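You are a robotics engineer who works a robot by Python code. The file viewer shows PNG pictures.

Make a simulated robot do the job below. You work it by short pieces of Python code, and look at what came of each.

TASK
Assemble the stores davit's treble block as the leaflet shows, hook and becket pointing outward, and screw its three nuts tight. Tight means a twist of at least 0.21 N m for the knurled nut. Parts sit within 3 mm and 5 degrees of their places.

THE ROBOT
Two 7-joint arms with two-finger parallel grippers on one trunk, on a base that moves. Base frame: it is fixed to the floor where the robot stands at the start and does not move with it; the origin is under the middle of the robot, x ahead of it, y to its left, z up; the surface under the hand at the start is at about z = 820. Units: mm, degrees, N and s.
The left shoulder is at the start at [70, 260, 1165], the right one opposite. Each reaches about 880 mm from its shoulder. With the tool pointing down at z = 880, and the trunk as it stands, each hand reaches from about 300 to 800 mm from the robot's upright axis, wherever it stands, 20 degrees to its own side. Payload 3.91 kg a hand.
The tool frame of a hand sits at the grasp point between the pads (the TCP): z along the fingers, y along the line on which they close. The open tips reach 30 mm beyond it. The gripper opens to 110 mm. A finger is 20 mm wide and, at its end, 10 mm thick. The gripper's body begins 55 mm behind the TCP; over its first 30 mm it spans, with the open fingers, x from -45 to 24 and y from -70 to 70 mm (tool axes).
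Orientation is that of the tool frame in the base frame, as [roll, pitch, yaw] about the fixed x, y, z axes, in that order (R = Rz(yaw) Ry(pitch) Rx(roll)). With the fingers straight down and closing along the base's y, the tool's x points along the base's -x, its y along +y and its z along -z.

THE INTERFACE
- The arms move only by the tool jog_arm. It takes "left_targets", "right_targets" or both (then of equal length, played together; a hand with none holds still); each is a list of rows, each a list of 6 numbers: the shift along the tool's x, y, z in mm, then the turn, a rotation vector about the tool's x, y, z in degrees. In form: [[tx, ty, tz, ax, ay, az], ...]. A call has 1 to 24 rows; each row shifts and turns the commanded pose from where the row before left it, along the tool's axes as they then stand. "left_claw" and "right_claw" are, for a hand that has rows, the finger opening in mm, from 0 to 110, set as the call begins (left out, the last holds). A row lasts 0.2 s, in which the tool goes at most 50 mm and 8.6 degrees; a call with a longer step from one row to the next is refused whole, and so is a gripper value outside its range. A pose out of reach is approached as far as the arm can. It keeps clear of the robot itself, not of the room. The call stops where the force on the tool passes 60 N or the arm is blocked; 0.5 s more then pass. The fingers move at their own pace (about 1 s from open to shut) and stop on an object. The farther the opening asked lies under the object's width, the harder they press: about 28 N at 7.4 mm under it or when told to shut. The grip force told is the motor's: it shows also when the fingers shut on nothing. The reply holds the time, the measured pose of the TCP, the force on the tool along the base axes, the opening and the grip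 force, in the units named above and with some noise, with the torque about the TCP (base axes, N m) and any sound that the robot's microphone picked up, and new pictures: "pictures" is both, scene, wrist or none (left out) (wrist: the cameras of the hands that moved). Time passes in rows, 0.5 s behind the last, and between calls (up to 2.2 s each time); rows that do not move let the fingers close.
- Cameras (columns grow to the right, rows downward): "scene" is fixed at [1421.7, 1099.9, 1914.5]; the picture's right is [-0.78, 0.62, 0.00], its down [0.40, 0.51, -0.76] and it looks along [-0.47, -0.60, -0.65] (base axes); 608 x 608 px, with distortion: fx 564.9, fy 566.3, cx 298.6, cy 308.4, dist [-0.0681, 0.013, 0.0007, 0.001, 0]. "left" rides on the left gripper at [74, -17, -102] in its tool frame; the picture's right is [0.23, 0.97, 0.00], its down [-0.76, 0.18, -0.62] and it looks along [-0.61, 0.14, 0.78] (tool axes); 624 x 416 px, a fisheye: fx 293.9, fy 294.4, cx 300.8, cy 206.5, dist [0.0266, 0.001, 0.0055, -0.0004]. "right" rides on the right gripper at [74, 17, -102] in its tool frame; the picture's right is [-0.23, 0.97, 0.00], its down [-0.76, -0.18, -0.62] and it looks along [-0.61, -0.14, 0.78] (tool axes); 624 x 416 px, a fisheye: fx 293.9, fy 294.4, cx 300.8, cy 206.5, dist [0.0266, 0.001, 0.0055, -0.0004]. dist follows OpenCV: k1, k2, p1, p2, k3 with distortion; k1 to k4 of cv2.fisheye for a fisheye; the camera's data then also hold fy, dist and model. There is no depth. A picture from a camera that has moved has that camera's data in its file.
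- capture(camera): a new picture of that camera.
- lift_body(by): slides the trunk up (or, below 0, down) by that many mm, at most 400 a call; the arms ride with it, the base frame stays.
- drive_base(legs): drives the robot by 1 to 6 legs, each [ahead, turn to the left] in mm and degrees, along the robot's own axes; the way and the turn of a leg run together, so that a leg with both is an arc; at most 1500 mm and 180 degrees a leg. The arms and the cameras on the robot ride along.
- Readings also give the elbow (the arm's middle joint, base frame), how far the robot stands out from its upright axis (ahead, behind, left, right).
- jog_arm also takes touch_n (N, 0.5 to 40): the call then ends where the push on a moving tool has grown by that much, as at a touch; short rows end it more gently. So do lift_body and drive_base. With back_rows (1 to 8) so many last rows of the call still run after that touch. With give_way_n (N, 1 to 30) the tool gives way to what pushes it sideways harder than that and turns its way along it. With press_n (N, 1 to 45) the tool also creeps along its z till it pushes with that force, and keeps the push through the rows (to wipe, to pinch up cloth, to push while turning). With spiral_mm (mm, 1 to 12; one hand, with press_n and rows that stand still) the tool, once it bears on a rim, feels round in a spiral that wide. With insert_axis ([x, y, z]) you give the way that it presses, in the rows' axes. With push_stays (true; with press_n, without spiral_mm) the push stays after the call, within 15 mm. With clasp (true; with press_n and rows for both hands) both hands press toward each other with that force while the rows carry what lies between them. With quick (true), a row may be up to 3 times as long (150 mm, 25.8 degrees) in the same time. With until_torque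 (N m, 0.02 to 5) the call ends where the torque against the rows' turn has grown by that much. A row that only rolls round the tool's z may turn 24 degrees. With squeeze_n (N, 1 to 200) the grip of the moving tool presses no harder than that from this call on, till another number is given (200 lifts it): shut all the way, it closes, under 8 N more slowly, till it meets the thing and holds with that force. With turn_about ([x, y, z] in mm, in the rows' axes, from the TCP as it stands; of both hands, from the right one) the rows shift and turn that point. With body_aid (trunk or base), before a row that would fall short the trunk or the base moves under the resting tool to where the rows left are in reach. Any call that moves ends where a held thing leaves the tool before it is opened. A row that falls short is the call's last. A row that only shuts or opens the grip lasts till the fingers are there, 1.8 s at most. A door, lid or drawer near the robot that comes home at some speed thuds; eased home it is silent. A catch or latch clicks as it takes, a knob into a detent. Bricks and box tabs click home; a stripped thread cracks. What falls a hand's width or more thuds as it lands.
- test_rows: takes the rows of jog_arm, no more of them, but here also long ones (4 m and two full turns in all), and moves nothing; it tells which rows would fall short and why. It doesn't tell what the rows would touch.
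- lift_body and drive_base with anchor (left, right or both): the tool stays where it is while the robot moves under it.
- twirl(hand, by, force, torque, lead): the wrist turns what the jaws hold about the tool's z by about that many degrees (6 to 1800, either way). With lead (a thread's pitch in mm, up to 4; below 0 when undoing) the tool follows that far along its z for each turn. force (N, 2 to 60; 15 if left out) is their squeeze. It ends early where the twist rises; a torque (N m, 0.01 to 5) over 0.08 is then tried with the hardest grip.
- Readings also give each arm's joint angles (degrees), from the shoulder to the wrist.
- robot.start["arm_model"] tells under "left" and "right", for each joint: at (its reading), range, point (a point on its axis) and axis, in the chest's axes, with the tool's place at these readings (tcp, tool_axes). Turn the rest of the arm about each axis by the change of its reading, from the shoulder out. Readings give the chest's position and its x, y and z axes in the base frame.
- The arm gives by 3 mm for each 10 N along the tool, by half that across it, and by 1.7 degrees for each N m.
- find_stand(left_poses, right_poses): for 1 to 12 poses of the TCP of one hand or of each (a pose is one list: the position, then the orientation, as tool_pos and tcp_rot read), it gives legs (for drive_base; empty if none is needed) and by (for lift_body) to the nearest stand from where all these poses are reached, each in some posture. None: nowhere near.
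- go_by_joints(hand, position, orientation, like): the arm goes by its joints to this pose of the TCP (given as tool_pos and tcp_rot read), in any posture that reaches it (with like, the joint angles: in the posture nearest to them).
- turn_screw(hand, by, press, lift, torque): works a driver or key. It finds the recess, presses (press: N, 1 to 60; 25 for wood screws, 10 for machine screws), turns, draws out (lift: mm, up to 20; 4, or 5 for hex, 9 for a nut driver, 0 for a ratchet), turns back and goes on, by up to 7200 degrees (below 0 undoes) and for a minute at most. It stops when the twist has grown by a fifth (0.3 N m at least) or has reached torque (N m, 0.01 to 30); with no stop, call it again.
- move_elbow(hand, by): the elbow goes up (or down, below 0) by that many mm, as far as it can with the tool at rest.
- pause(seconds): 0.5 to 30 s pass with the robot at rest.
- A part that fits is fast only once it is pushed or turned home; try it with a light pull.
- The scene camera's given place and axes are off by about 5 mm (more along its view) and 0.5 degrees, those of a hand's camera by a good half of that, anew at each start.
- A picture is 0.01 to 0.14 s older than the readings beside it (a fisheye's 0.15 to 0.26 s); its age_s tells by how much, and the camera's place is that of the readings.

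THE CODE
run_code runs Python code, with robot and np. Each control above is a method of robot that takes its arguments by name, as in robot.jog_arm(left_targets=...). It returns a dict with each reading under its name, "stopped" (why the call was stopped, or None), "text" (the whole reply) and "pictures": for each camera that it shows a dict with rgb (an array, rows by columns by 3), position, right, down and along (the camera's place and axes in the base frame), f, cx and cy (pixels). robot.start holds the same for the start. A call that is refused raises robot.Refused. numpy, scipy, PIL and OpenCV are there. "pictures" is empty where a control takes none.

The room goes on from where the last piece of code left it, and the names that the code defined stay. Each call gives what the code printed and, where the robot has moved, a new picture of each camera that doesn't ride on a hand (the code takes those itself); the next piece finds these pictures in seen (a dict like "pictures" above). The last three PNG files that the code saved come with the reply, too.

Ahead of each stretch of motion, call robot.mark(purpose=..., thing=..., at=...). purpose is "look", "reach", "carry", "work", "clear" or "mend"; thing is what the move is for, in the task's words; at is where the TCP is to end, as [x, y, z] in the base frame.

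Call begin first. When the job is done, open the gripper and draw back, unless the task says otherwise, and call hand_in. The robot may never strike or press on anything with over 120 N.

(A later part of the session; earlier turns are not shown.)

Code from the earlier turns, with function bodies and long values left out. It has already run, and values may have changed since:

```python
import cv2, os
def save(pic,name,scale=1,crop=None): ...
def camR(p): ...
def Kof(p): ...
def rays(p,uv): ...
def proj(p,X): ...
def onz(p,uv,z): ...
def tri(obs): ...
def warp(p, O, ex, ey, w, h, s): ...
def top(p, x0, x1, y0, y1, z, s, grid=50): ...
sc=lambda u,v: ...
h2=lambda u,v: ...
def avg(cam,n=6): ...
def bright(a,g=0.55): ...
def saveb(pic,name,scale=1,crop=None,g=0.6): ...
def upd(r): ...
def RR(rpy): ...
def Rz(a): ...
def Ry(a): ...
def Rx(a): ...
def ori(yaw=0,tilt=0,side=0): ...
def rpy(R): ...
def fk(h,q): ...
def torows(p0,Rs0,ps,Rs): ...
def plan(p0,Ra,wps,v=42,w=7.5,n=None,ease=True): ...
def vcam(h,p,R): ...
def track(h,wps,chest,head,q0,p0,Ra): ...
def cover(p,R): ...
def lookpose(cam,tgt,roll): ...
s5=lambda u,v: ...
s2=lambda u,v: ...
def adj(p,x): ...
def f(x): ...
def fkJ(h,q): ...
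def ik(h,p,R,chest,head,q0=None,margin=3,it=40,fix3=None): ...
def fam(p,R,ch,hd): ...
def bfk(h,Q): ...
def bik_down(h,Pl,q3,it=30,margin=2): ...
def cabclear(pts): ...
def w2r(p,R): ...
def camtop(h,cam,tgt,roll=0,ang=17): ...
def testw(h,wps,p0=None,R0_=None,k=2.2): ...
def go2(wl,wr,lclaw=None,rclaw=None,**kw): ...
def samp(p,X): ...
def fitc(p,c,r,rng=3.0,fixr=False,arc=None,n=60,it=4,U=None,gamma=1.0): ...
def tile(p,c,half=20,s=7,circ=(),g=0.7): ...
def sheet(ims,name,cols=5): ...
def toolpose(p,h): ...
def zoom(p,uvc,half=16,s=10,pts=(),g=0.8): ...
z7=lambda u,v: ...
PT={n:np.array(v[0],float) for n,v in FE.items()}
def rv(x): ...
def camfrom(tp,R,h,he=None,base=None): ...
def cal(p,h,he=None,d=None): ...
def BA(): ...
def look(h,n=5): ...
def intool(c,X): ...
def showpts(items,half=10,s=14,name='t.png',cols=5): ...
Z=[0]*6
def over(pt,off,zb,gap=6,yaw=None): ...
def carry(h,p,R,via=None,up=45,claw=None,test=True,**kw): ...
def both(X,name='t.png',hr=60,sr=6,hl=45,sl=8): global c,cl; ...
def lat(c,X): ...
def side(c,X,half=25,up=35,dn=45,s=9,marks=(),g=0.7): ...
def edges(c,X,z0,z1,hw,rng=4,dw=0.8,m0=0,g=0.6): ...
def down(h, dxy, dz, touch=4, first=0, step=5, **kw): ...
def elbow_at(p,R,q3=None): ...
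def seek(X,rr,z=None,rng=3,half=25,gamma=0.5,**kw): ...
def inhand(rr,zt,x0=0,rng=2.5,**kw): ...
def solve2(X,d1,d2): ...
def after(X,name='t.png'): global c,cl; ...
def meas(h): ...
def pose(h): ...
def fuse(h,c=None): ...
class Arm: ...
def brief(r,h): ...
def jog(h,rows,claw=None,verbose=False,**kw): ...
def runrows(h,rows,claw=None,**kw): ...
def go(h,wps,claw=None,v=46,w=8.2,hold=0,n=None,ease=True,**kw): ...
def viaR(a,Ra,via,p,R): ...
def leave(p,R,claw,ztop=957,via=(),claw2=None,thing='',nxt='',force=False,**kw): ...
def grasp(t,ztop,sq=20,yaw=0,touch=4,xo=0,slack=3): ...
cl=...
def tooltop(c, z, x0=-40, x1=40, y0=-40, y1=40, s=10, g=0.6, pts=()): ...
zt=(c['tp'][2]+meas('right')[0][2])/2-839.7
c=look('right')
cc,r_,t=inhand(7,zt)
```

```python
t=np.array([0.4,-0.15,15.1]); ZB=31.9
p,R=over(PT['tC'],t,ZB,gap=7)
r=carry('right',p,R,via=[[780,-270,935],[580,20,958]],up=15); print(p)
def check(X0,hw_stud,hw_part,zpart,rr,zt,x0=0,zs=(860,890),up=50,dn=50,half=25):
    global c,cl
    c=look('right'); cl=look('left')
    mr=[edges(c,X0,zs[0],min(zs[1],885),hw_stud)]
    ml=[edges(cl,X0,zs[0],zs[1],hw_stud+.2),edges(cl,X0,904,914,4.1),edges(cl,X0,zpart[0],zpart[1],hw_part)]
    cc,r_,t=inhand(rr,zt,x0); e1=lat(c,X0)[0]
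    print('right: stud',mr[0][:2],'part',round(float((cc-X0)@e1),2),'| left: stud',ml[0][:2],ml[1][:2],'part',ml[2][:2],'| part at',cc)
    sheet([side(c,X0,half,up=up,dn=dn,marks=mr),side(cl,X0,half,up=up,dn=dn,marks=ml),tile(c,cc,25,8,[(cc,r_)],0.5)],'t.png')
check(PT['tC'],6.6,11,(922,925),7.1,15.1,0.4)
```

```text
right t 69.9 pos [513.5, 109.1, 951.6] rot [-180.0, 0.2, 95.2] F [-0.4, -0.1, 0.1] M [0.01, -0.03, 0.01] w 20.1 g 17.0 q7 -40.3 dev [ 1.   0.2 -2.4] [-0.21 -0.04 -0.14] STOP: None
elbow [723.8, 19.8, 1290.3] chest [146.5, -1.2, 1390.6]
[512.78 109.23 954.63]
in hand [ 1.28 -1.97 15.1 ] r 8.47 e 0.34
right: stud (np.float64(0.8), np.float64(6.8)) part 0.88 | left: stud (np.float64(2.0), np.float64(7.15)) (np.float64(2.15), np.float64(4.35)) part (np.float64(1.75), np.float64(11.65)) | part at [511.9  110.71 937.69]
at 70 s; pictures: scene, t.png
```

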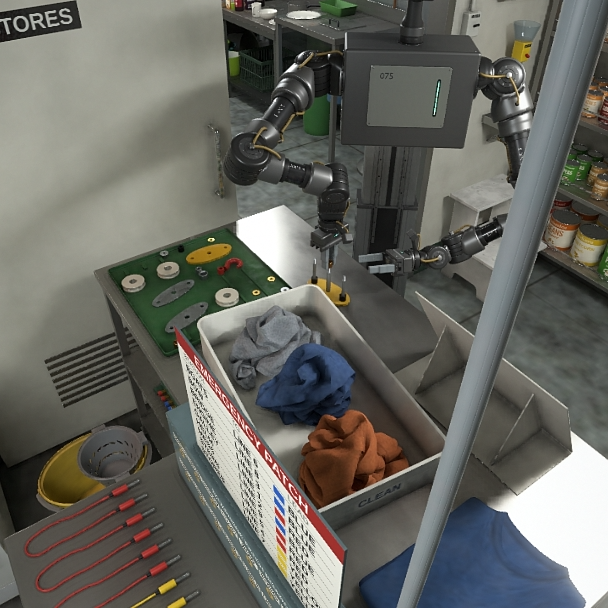

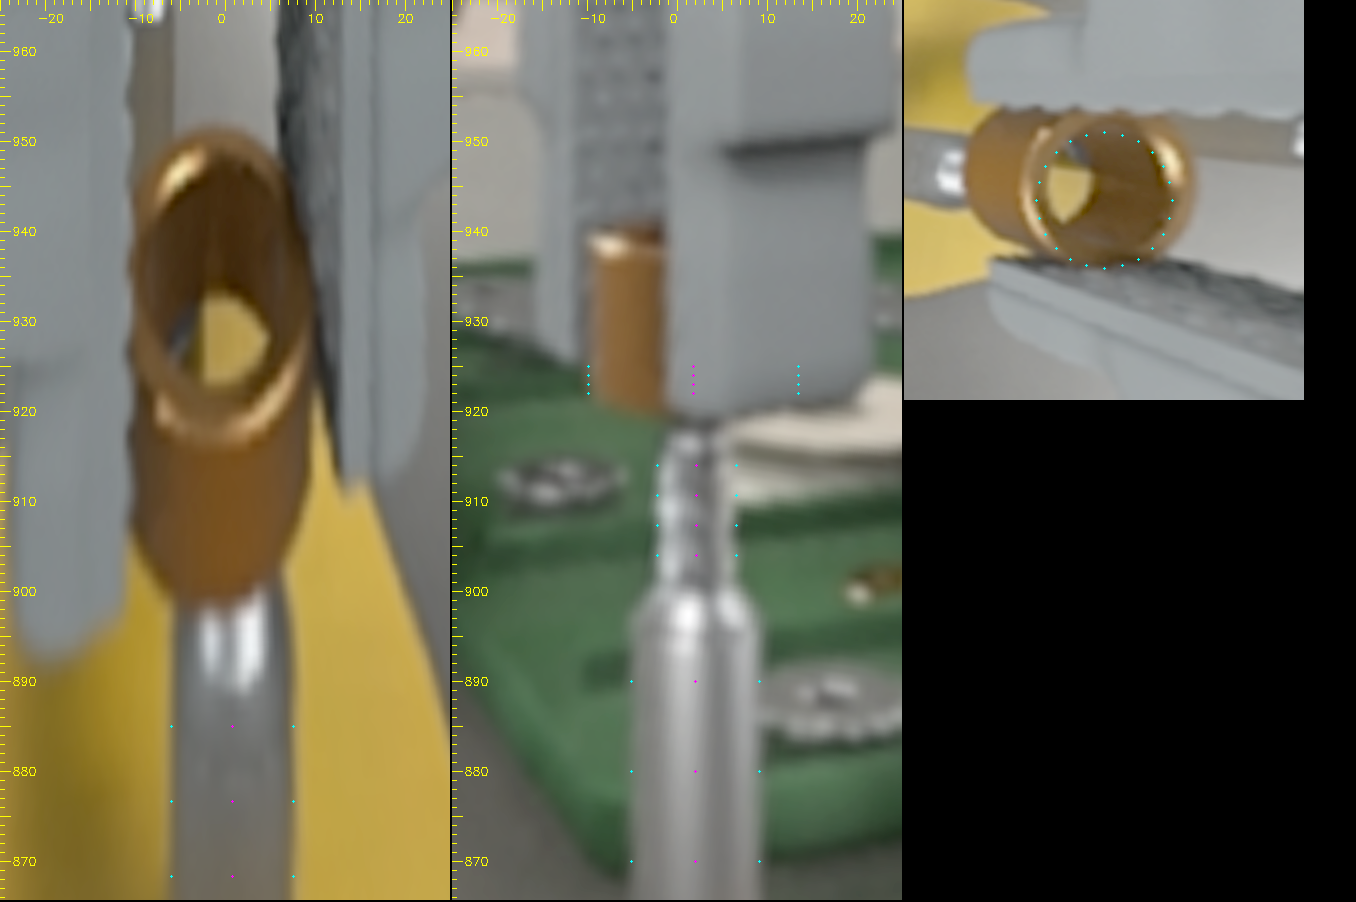

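```python
X0=PT['tC']; pc=c['tp']+c['R']@t; print((pc-X0)@lat(c,X0)[0],solve2(X0,1.6,0.9))
r=down('right',(-1.6,-0.2),88,touch=4,first=1.5)
after(PT['bC']+[0,0,10])
```

```text
-1.1144749805612115 [-1.66 -0.21]
right t 74.1 pos [512.0, 107.8, 865.7] rot [179.9, 0.2, 95.2] F [1.2, 2.3, 0.7] M [0.02, -0.05, -0.02] w 20.1 g 17.1 q7 -56.4 dev [ 0.3 -1.3 -0.3] [-0.11 -0.06 -0.14] STOP: None
at 74 s; pictures: scene, t.png
```

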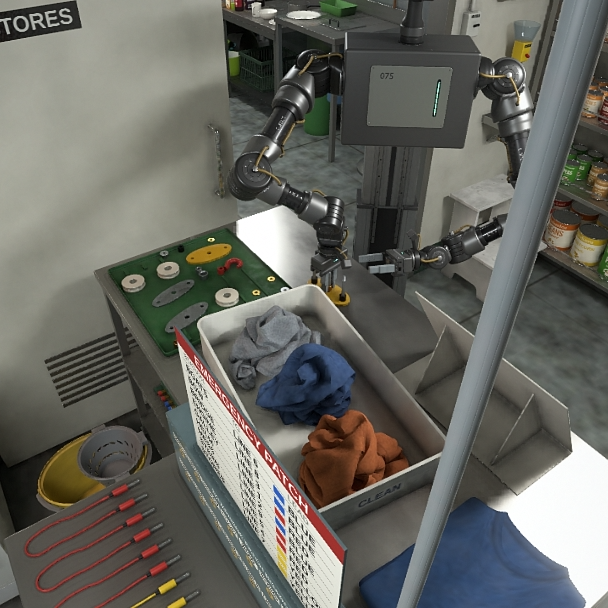

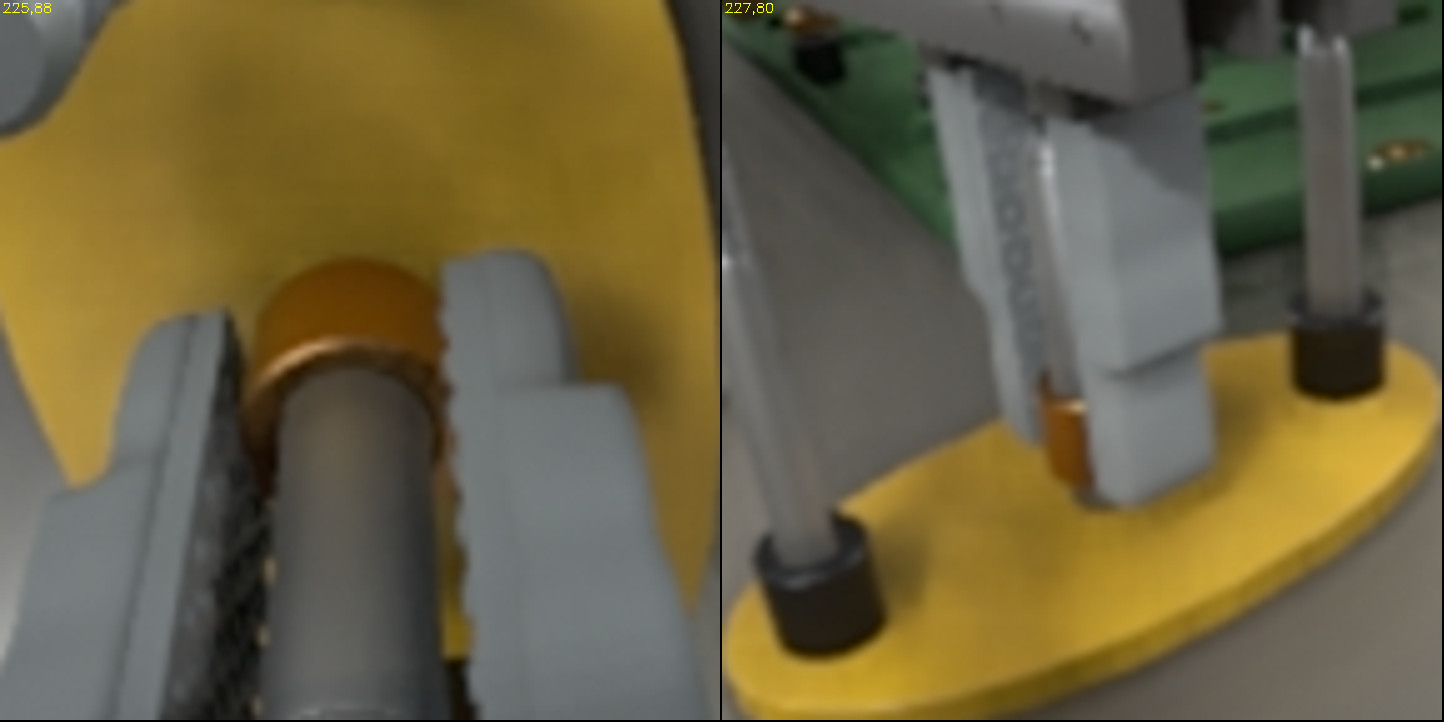

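```python
r=leave([770.5,-52.5,882],ori(-174.7),36,via=[[590,20,957],[740,-45,925]],claw2=88,thing='bush on the middle stud',nxt='first sheave')
if r:
    c=look('right'); cl=look('left'); print(c['tp'])
    cc,r_=seek([770.5,-52,839.7],11.7); c2_,r2=seek([770.5,-52,839.7],34.8,gamma=1)
    sheet([tooltop(c,839.7,-60,60,-65,65,6),zoom(cl,proj(cl,PT['bC']+[0,0,30])[0],100,3)],'t.png')
```

```text
every row is in reach (array([  70.,   64., -117.,   94.,  -46.,  -11.,  -20.]), np.float64(0.0), array([ 744., -217., 1313.]), 304)
right t 78.8 pos [770.6, -53.6, 882.4] rot [-179.9, 0.3, 5.3] F [1.0, 0.9, -1.0] M [-0.02, 0.02, -0.01] w 88.3 g 0.0 q7 -21.2 dev [-0.3 -0.3  1. ] [ 0.01  0.2  -0.04] STOP: None
elbow [738.5, -223.6, 1308.0] chest [145.9, -0.3, 1391.1]
[769.78 -52.   883.52]
found [772.74 -51.41 839.7 ] r 10.94 e 0.13 tool [ 3.08 -0.36 43.82]
found [772.73 -51.4  839.7 ] r 34.6 e 0.12 tool [ 3.07 -0.37 43.82]
at 79 s; pictures: scene, t.png
```

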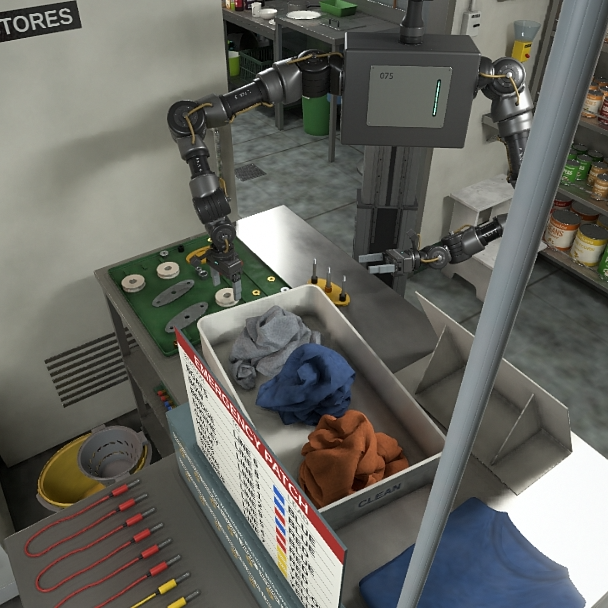

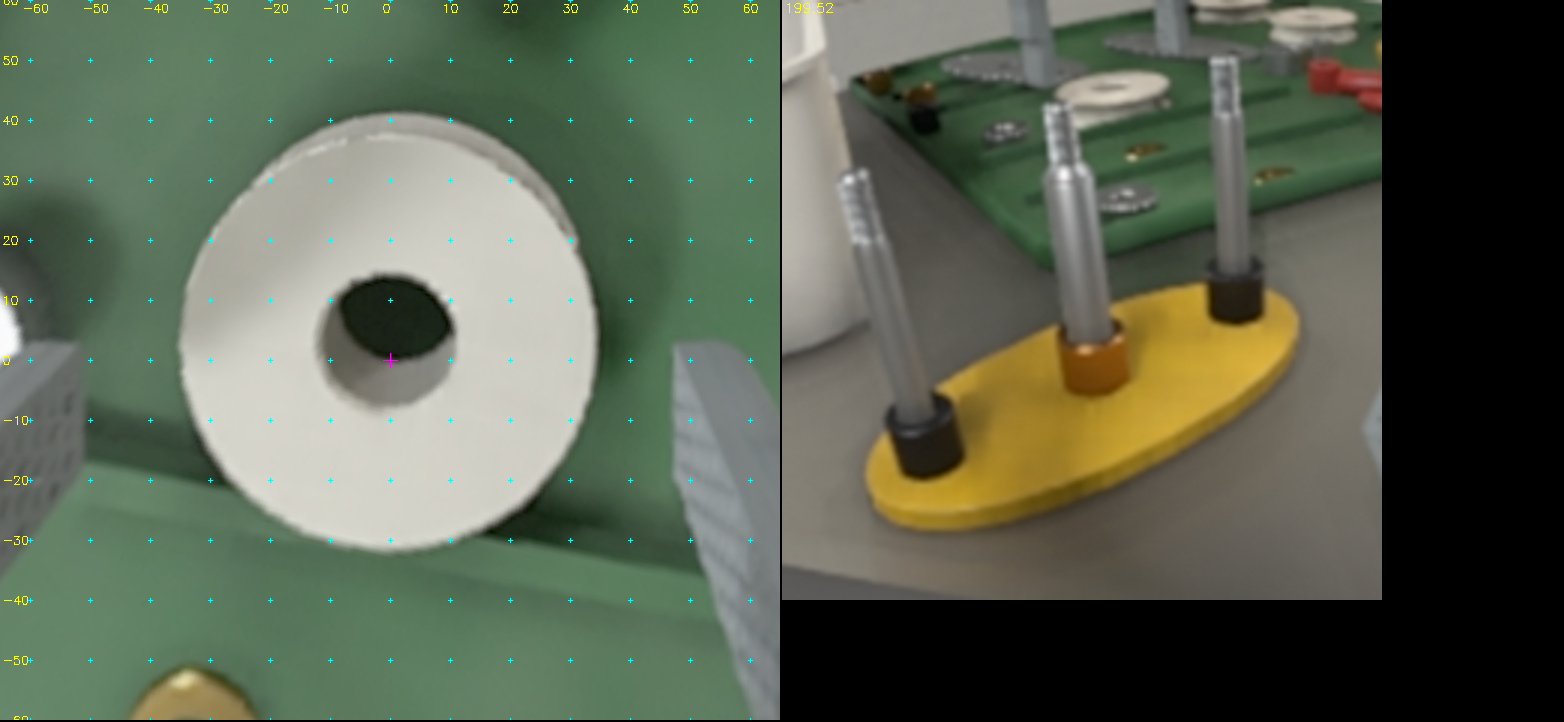

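```python
r=grasp(intool(c,cc),14.6,sq=20)
if r:
    c=look('right'); zt=(c['tp'][2]+meas('right')[0][2]+pose('right')[0][2])/3-839.7
    cc,r_,t=inhand(11.2,zt); cc2,r2,t2=inhand(34.7,zt); im0=tile(c,cc,45,6,[(cc,r_),(cc2,r2)],0.8); sheet([im0],'t0.png')
    if 66<r['right_gripper_width']<71 and abs(t[1])<1.5:
        ZB=zt+16.7; p,R=over(PT['tC']+[-0.5,-0.7,0],t,ZB,gap=9)
        robot.mark(purpose='carry',thing='sheave onto the middle stud',at=[512,109,865])
        r=carry('right',p,R,via=[[720,-50,935],[585,20,960]],up=25); print(p)
        c=look('right'); cl=look('left'); X0=PT['tC']
        cc,r_,t=inhand(11.2,zt); print(cc)
        ml=[edges(cl,X0,860,890,7),edges(cl,X0,904,910,4.1)]; mr=[edges(c,X0,846,858,6.7)]; print(mr,ml,(cc-X0)@lat(c,X0)[0])
        sheet([side(c,X0,45,up=50,dn=90,s=6,marks=mr),side(cl,X0,45,up=50,dn=50,marks=ml)],'t.png'); save(c,'r.png',2)
```

```text
right t 80.3 pos [773.9, -52.7, 854.2] rot [-179.9, 0.1, 5.5] F [0.6, -0.5, 2.3] M [0.13, -0.03, 0.0] w 88.3 g 0.2 q7 -23.4 dev [0.3 0.3 1.1] [-0.03  0.07  0.17] STOP: None
right t 81.5 pos [773.5, -53.2, 854.2] rot [-179.9, 0.0, 5.5] F [0.5, -0.4, 3.1] M [-0.09, 0.02, -0.01] w 69.0 g 18.5 q7 -23.5 dev [-0.2 -0.3  0.7] [-0.01 -0.03  0.14] STOP: None
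in hand [-3.21 -0.68 14.38] r 11.8 e 0.13
in hand [-2.8  -0.18 14.38] r 35.05 e 0.17
right t 84.8 pos [512.0, 112.2, 953.7] rot [-179.8, 0.0, 95.3] F [0.4, 0.9, -0.6] M [0.04, -0.02, -0.04] w 69.0 g 18.5 q7 -40.0 dev [-1.3  0.3 -1.9] [ 0.07  0.2  -0.03] STOP: None
elbow [721.0, 18.3, 1288.4] chest [145.4, -1.2, 1390.4]
[512.48 112.17 955.8 ]
in hand [-2.21 -0.17 14.37] r 11.29 e 0.18
[510.26 110.46 939.65]
[(np.float64(-0.1), np.float64(6.55), 846, 858)] [(np.float64(1.35), np.float64(7.25), 860, 890), (np.float64(1.4), np.float64(4.2), 904, 910)] 2.417902720296059
at 85 s; pictures: scene, t0.png, t.png, r.png
```

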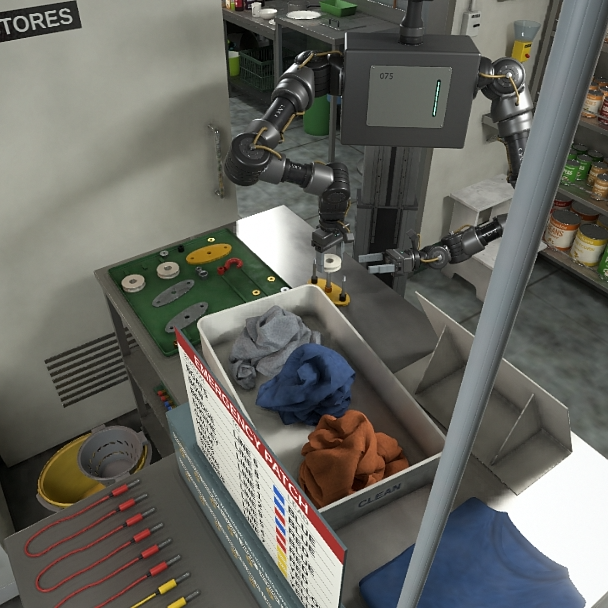

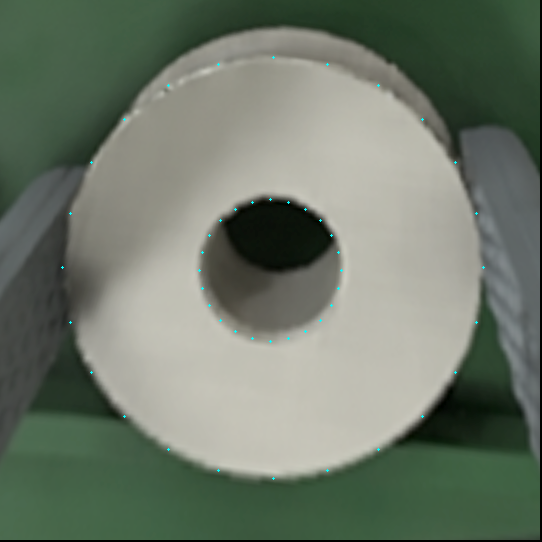

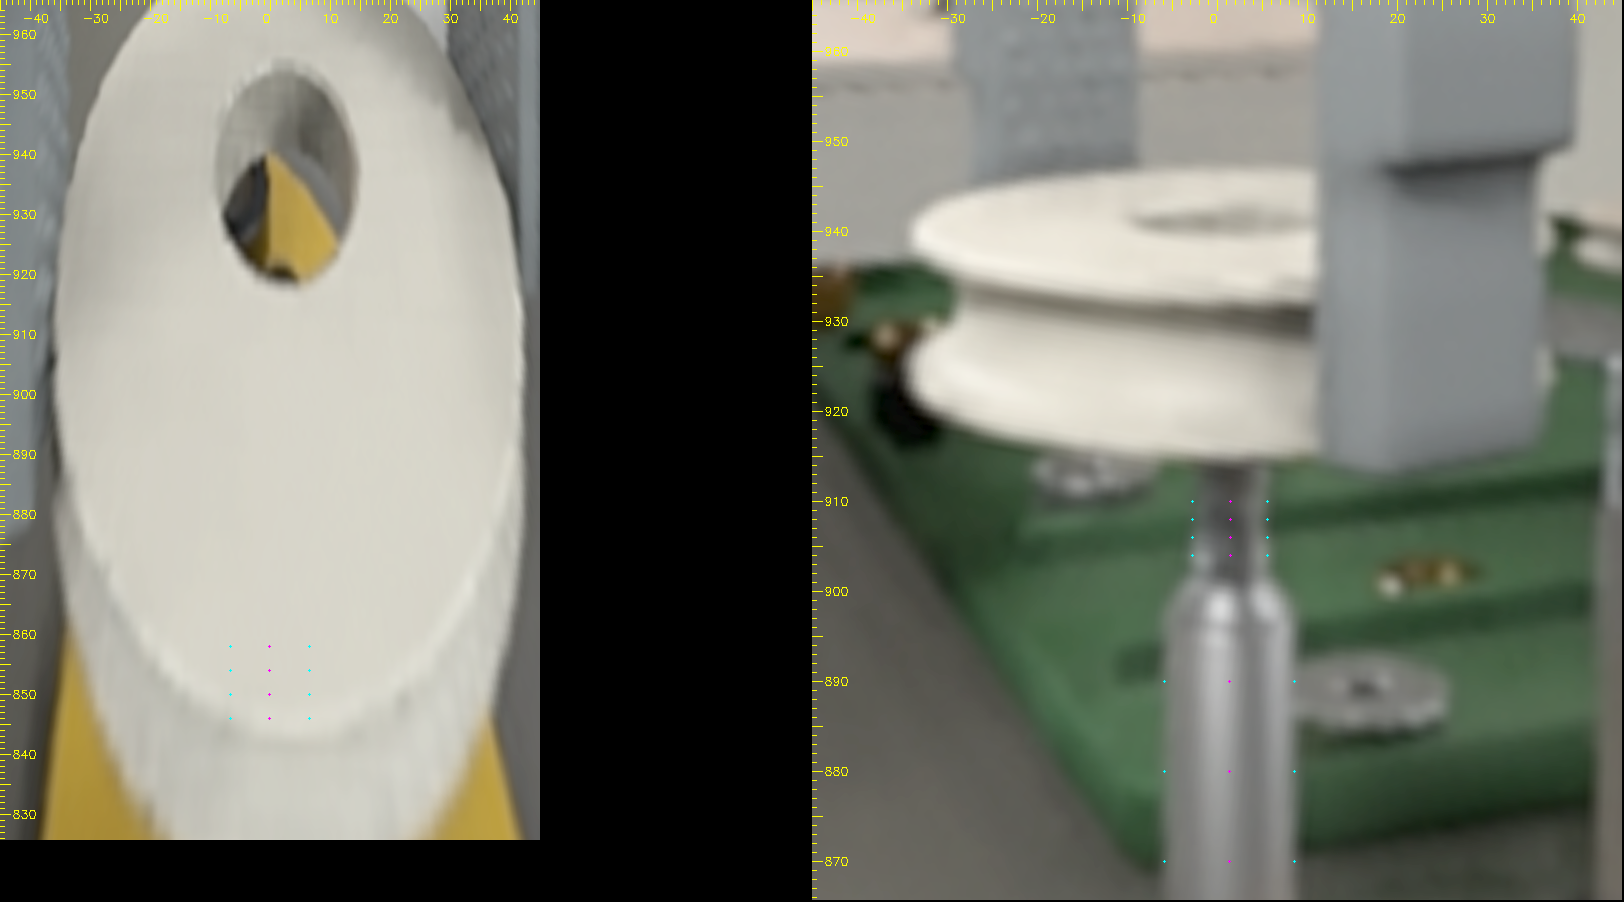

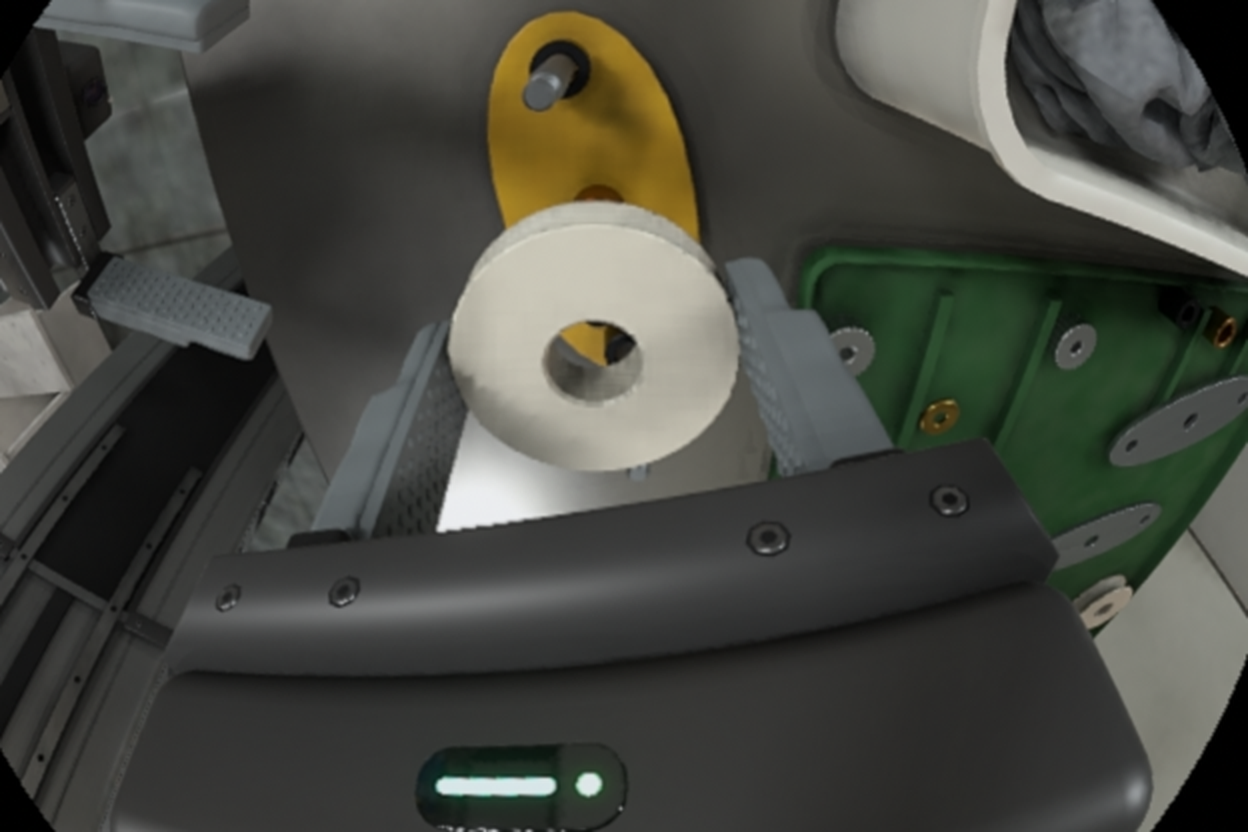

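```python
def tipfit(c,n,d=(0,0,0),**k):
    a,r_,e=fitc(c,PT[n]+d,3.6,rng=2.5,fixr=True,**k); return a
cc2,r2,t2=inhand(35,zt,-2.5)
aL=tipfit(c,'tL',(-1,0,0)); mR=edges(c,PT['tR'],908,914,4.1); print(aL,mR,lat(c,PT['tR']))
sL,rs,e=fitc(c,PT['bL']+[-1,0,0],10.2,rng=3,arc=(-30,150),fixr=True); print('spacerL',sL)
sB,rb,e=fitc(c,PT['bC']+[-1,0,0],10.8,rng=3,arc=(40,120),fixr=True); print('bush',sB)
sheet([tile(c,PT['tL'],15,12,[(aL,3.6)]),tile(c,PT['bC'],20,9,[(sB,10.8)]),side(c,PT['tR'],15,15,15,12,[mR]),tile(c,cc2,40,4.5,[(cc2,r2)])],'t.png'); print(cc2)
```

```text
in hand [-2.63 -0.14 14.37] r 34.82 e 0.15
[505.16 169.5  915.97] (np.float64(2.25), np.float64(3.35), 908, 914) (array([-1.  ,  0.03,  0.  ]), np.float64(135.76191219726465))
spacerL [505.12 168.96 827.99]
bush [510.72 110.44 827.97]
[510.34 110.05 939.64]
at 85 s; pictures: t.png
```

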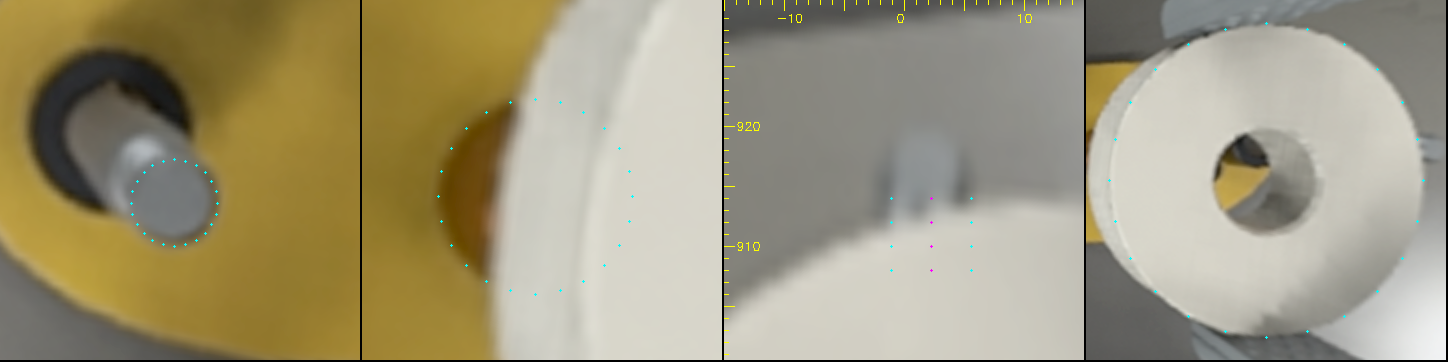

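```python
r=down('right',(0.6,0.6),89.5,touch=4,first=3)
after(PT['bC']+[0,0,10])
```

```text
right t 89.0 pos [513.4, 112.9, 865.6] rot [-179.8, 0.0, 95.2] F [-0.1, 0.1, 0.7] M [0.04, 0.07, 0.0] w 69.0 g 19.2 q7 -57.3 dev [ 0.2  0.  -0. ] [ 0.02  0.18 -0.1 ] STOP: None
at 89 s; pictures: scene, t.png
```

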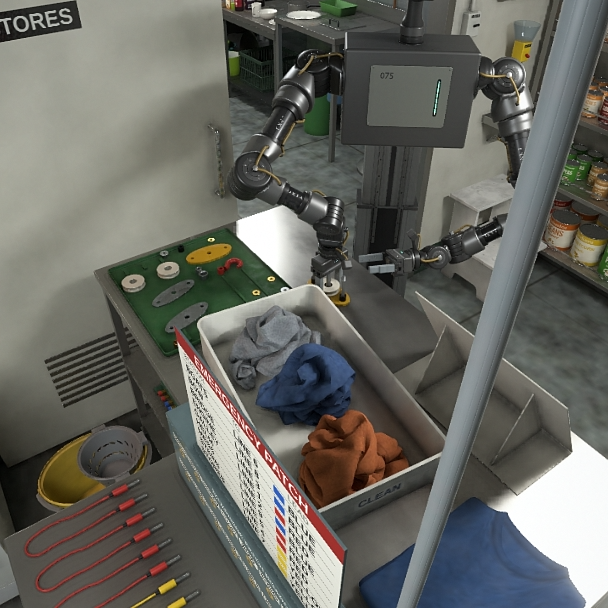

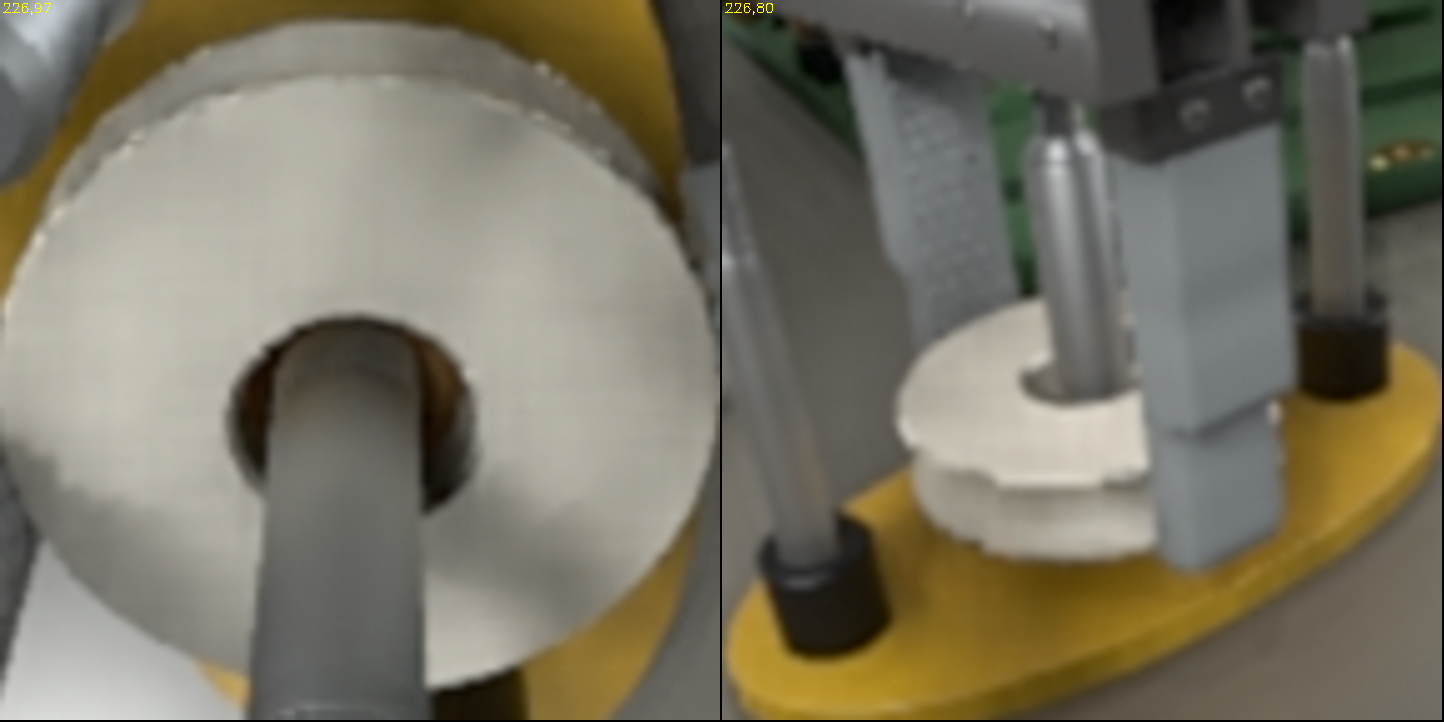

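```python
r=leave([883,-177.7,878],ori(-168),84,via=[[590,20,957],[840,-150,920]],claw2=80,thing='sheave on the bush',nxt='first partition plate')
def holes(c,ctr,ang,z,rs=(5.3,7.2,5.3),d=59.6,rng=3):
    u=np.array([np.cos(np.radians(ang)),np.sin(np.radians(ang)),0]); out=[]
    for k,rr in zip((-1,0,1),rs):
        a,r_,e=fitc(c,np.array([ctr[0],ctr[1],z])+k*d*u,rr,rng=rng,gamma=0.7); out.append((a,r_)); print(k,a,round(r_,2),round(e,2),'tool',intool(c,a))
    return out
if r:
    c=look('right'); cl=look('left'); print(c['tp'])
    H=holes(c,(883,-177.7),12,828.3)
    sheet([tooltop(c,828.3,-90,100,-55,55,5,pts=[intool(c,a) for a,_ in H]),zoom(cl,proj(cl,PT['bC']+[0,0,30])[0],100,4)],'t.png')
```

```text
every row is in reach (array([  66.,   69., -117.,   67.,  -41.,    9.,  -50.]), np.float64(0.0), array([ 734., -253., 1314.]), 268)
right t 94.0 pos [882.9, -176.8, 877.6] rot [179.9, -0.1, 12.1] F [-0.4, 0.8, -0.1] M [0.01, -0.03, 0.03] w 80.2 g 0.2 q7 -51.2 dev [-0.9  1.6 -0.7] [-0.05 -0.11  0.1 ] STOP: None
elbow [732.5, -251.6, 1309.8] chest [144.4, -0.5, 1393.9]
[ 881.26 -175.33  876.97]
-1 [ 824.42 -189.54  828.3 ] 5.14 0.14 tool [-58.63   1.94  48.57]
0 [ 882.5  -177.73  828.3 ] 7.38 0.1 tool [ 0.63  2.57 48.67]
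1 [ 940.52 -165.96  828.3 ] 5.49 0.08 tool [59.83  3.22 48.77]
at 94 s; pictures: scene, t.png
```

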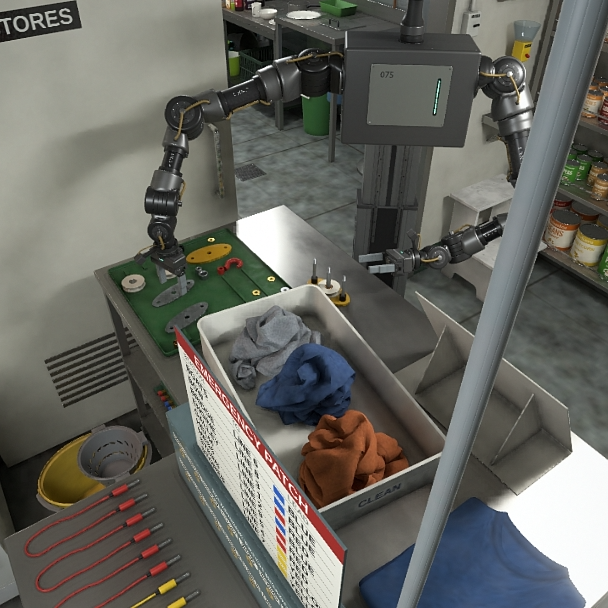

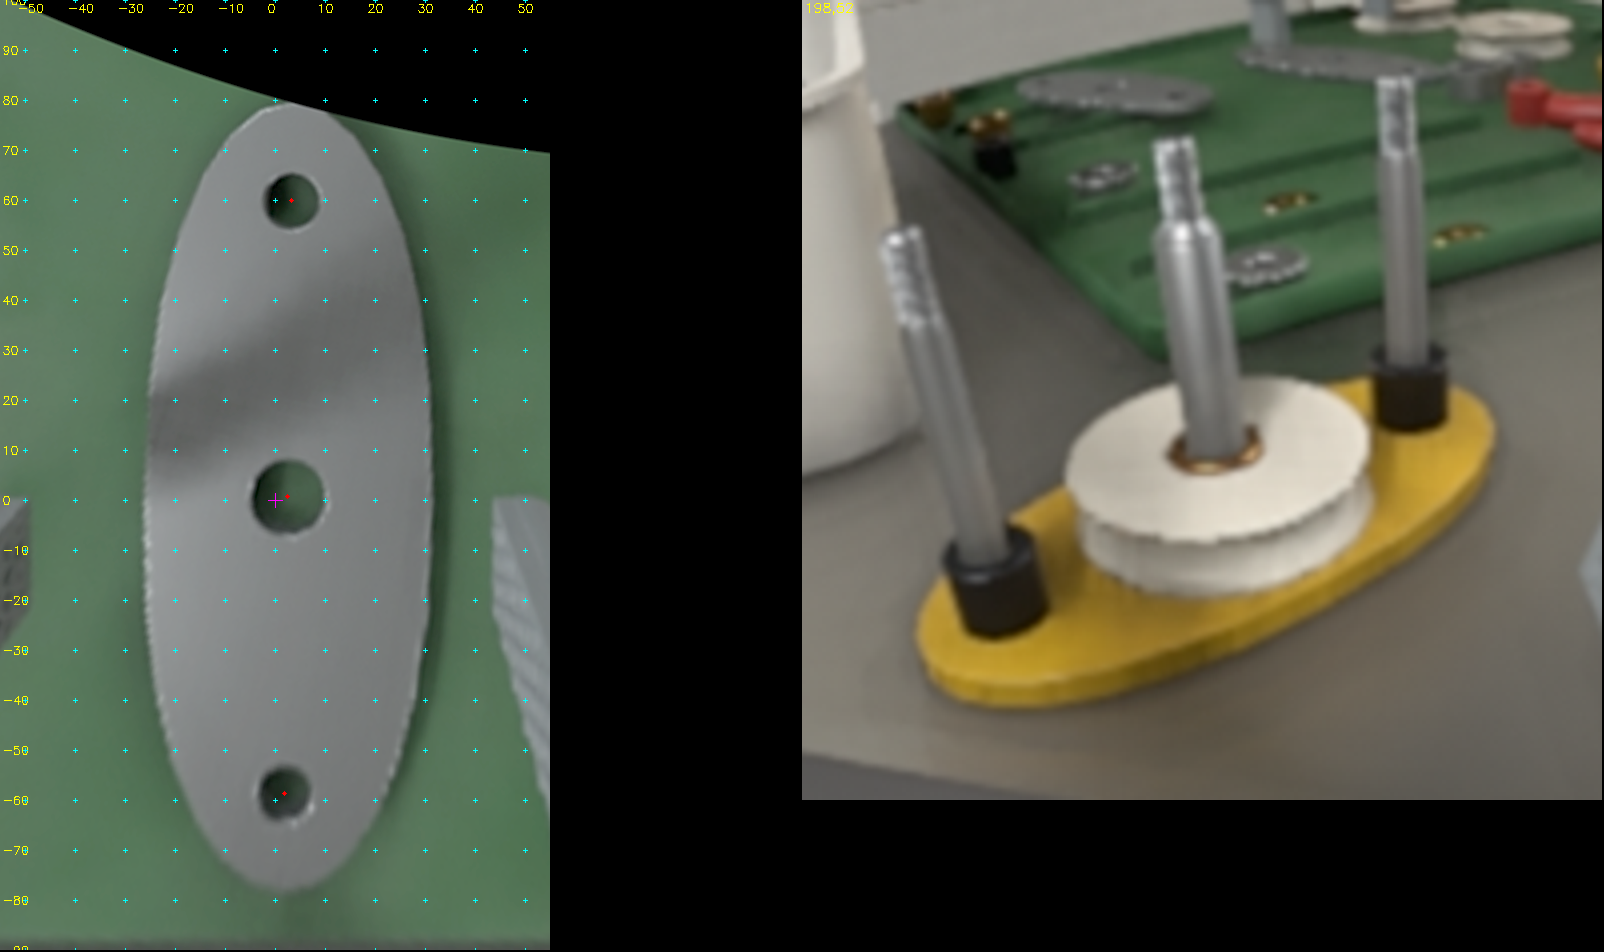

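```python
def floorgrasp(t,dz,yaw=0,sq=22,claw=None,touch=3):
    a=max(dz-9,1)
    rows=[[t[0],t[1]+0.3,a/2,0,0,yaw],[0,0,a/2]]+[[0,0,2]]*6
    r=jog('right',rows,claw=claw,touch_n=touch); return r
r=floorgrasp([0.6,2.6],23.3,0.6,claw=70)
c=look('right'); print(c['tp'])
if 851<pose('right')[0][2]<856.5:
    r=jog('right',[Z],claw=0,squeeze_n=24)
    c=look('right'); H=holes(c,c['tp'][:2],11.5,c['tp'][2]-26.3); im0=tooltop(c,c['tp'][2]-26.3,-70,85,-45,45,5)
    robot.mark(purpose='carry',thing='partition plate onto the studs',at=[512,110,876])
    r=jog('right',[[0,0,-2],[0,0,-5],[0,0,-8],[0,0,-8],Z])
    c=look('right'); H=holes(c,c['tp'][:2],11.5,c['tp'][2]-26.3)
    sheet([im0,tooltop(c,c['tp'][2]-26.3,-70,85,-45,45,5)],'t.png')
```

```text
right t 96.5 pos [885.5, -179.1, 854.1] rot [180.0, 0.0, 11.4] F [0.6, 0.9, 0.3] M [0.02, 0.01, 0.0] w 69.9 g 0.0 q7 -50.7 dev [1.  0.9 2.8] [ 0.04 -0.02 -0.05] STOP: stopped in row 8 (right hand): the force on the tool changed by as much as was asked; the 
[ 884.24 -178.68  854.4 ]
right t 97.4 pos [885.5, -178.7, 854.1] rot [-179.9, 0.0, 11.4] F [1.5, 1.6, 0.7] M [-0.09, -0.01, 0.09] w 57.6 g 22.2 q7 -50.8 dev [0.  0.4 0. ] [ 0.12  0.02 -0.02] STOP: None
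-1 [ 823.54 -190.4   828.15] 5.26 0.28 tool [-61.96  -0.06  26.23]
0 [ 882.11 -178.57  828.15] 7.48 0.12 tool [-2.2  -0.09 26.3 ]
1 [ 940.67 -166.7   828.15] 5.57 0.07 tool [57.54 -0.18 26.37]
right t 98.7 pos [884.3, -180.2, 877.3] rot [-179.9, 0.0, 11.4] F [0.0, 0.6, -2.5] M [0.01, -0.02, 0.01] w 57.6 g 21.3 q7 -51.3 dev [-0.7 -0.6  0.2] [ 0.02  0.02 -0.01] STOP: None
-1 [ 823.37 -190.92  851.37] 5.4 0.26 tool [-61.79  -0.08  26.29]
0 [ 881.76 -178.98  851.37] 7.55 0.1 tool [-2.19 -0.25 26.3 ]
1 [ 940.33 -167.14  851.37] 5.67 0.05 tool [57.57 -0.28 26.31]
at 99 s; pictures: scene, t.png
```

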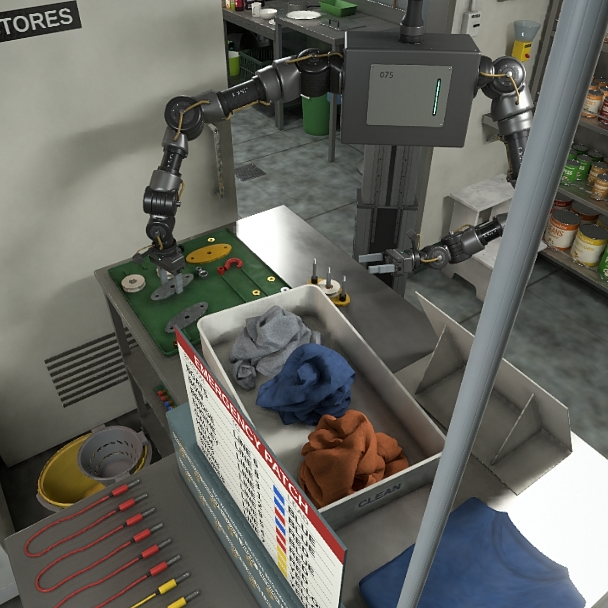

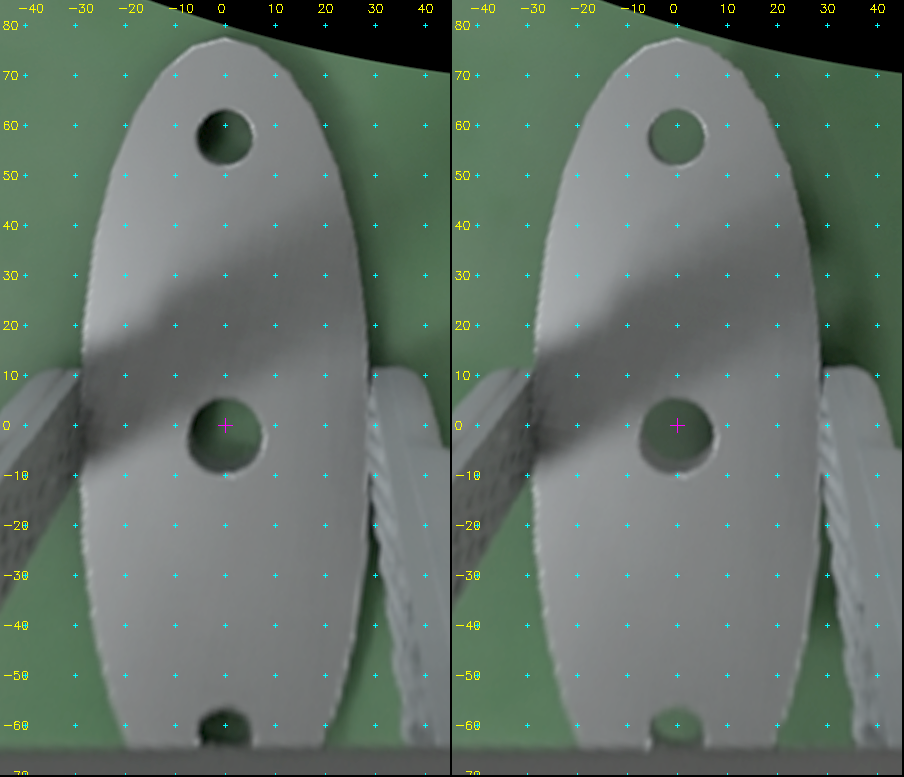

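```python
TPL=np.array([-2.2,-0.2,26.3])
p,R=over(PT['tC']+[-0.6,0,0],TPL,30.3,gap=7)
r=carry('right',p,R,via=[[800,-130,925],[590,15,958]],up=15); print(p)
c=look('right'); cl=look('left')
zt_=c['tp'][2]-26.3
H=holes(c,(c['tp']+c['R']@TPL)[:2],95.3,zt_)
sheet([tooltop(c,zt_,-70,85,-45,45,6),zoom(cl,proj(cl,PT['tC'])[0],93,5)],'t.png')
```

```text
right t 102.2 pos [511.4, 111.0, 951.7] rot [179.9, 0.1, 95.2] F [-0.1, 0.5, -1.9] M [-0.03, 0.03, 0.0] w 57.6 g 22.4 q7 -40.1 dev [-1.1 -0.4 -1.7] [-0.08 -0.12 -0.15] STOP: None
elbow [716.2, 24.6, 1292.2] chest [147.0, -0.6, 1394.7]
[511.99 111.82 953.03]
-1 [516.14  53.99 924.56] 5.35 0.35 tool [-58.13   0.46  26.37]
0 [510.71 109.57 924.56] 7.3 0.16 tool [-2.29 -0.01 26.3 ]
1 [505.29 169.13 924.56] 5.57 0.07 tool [57.53 -0.13 26.23]
at 102 s; pictures: scene, t.png
```

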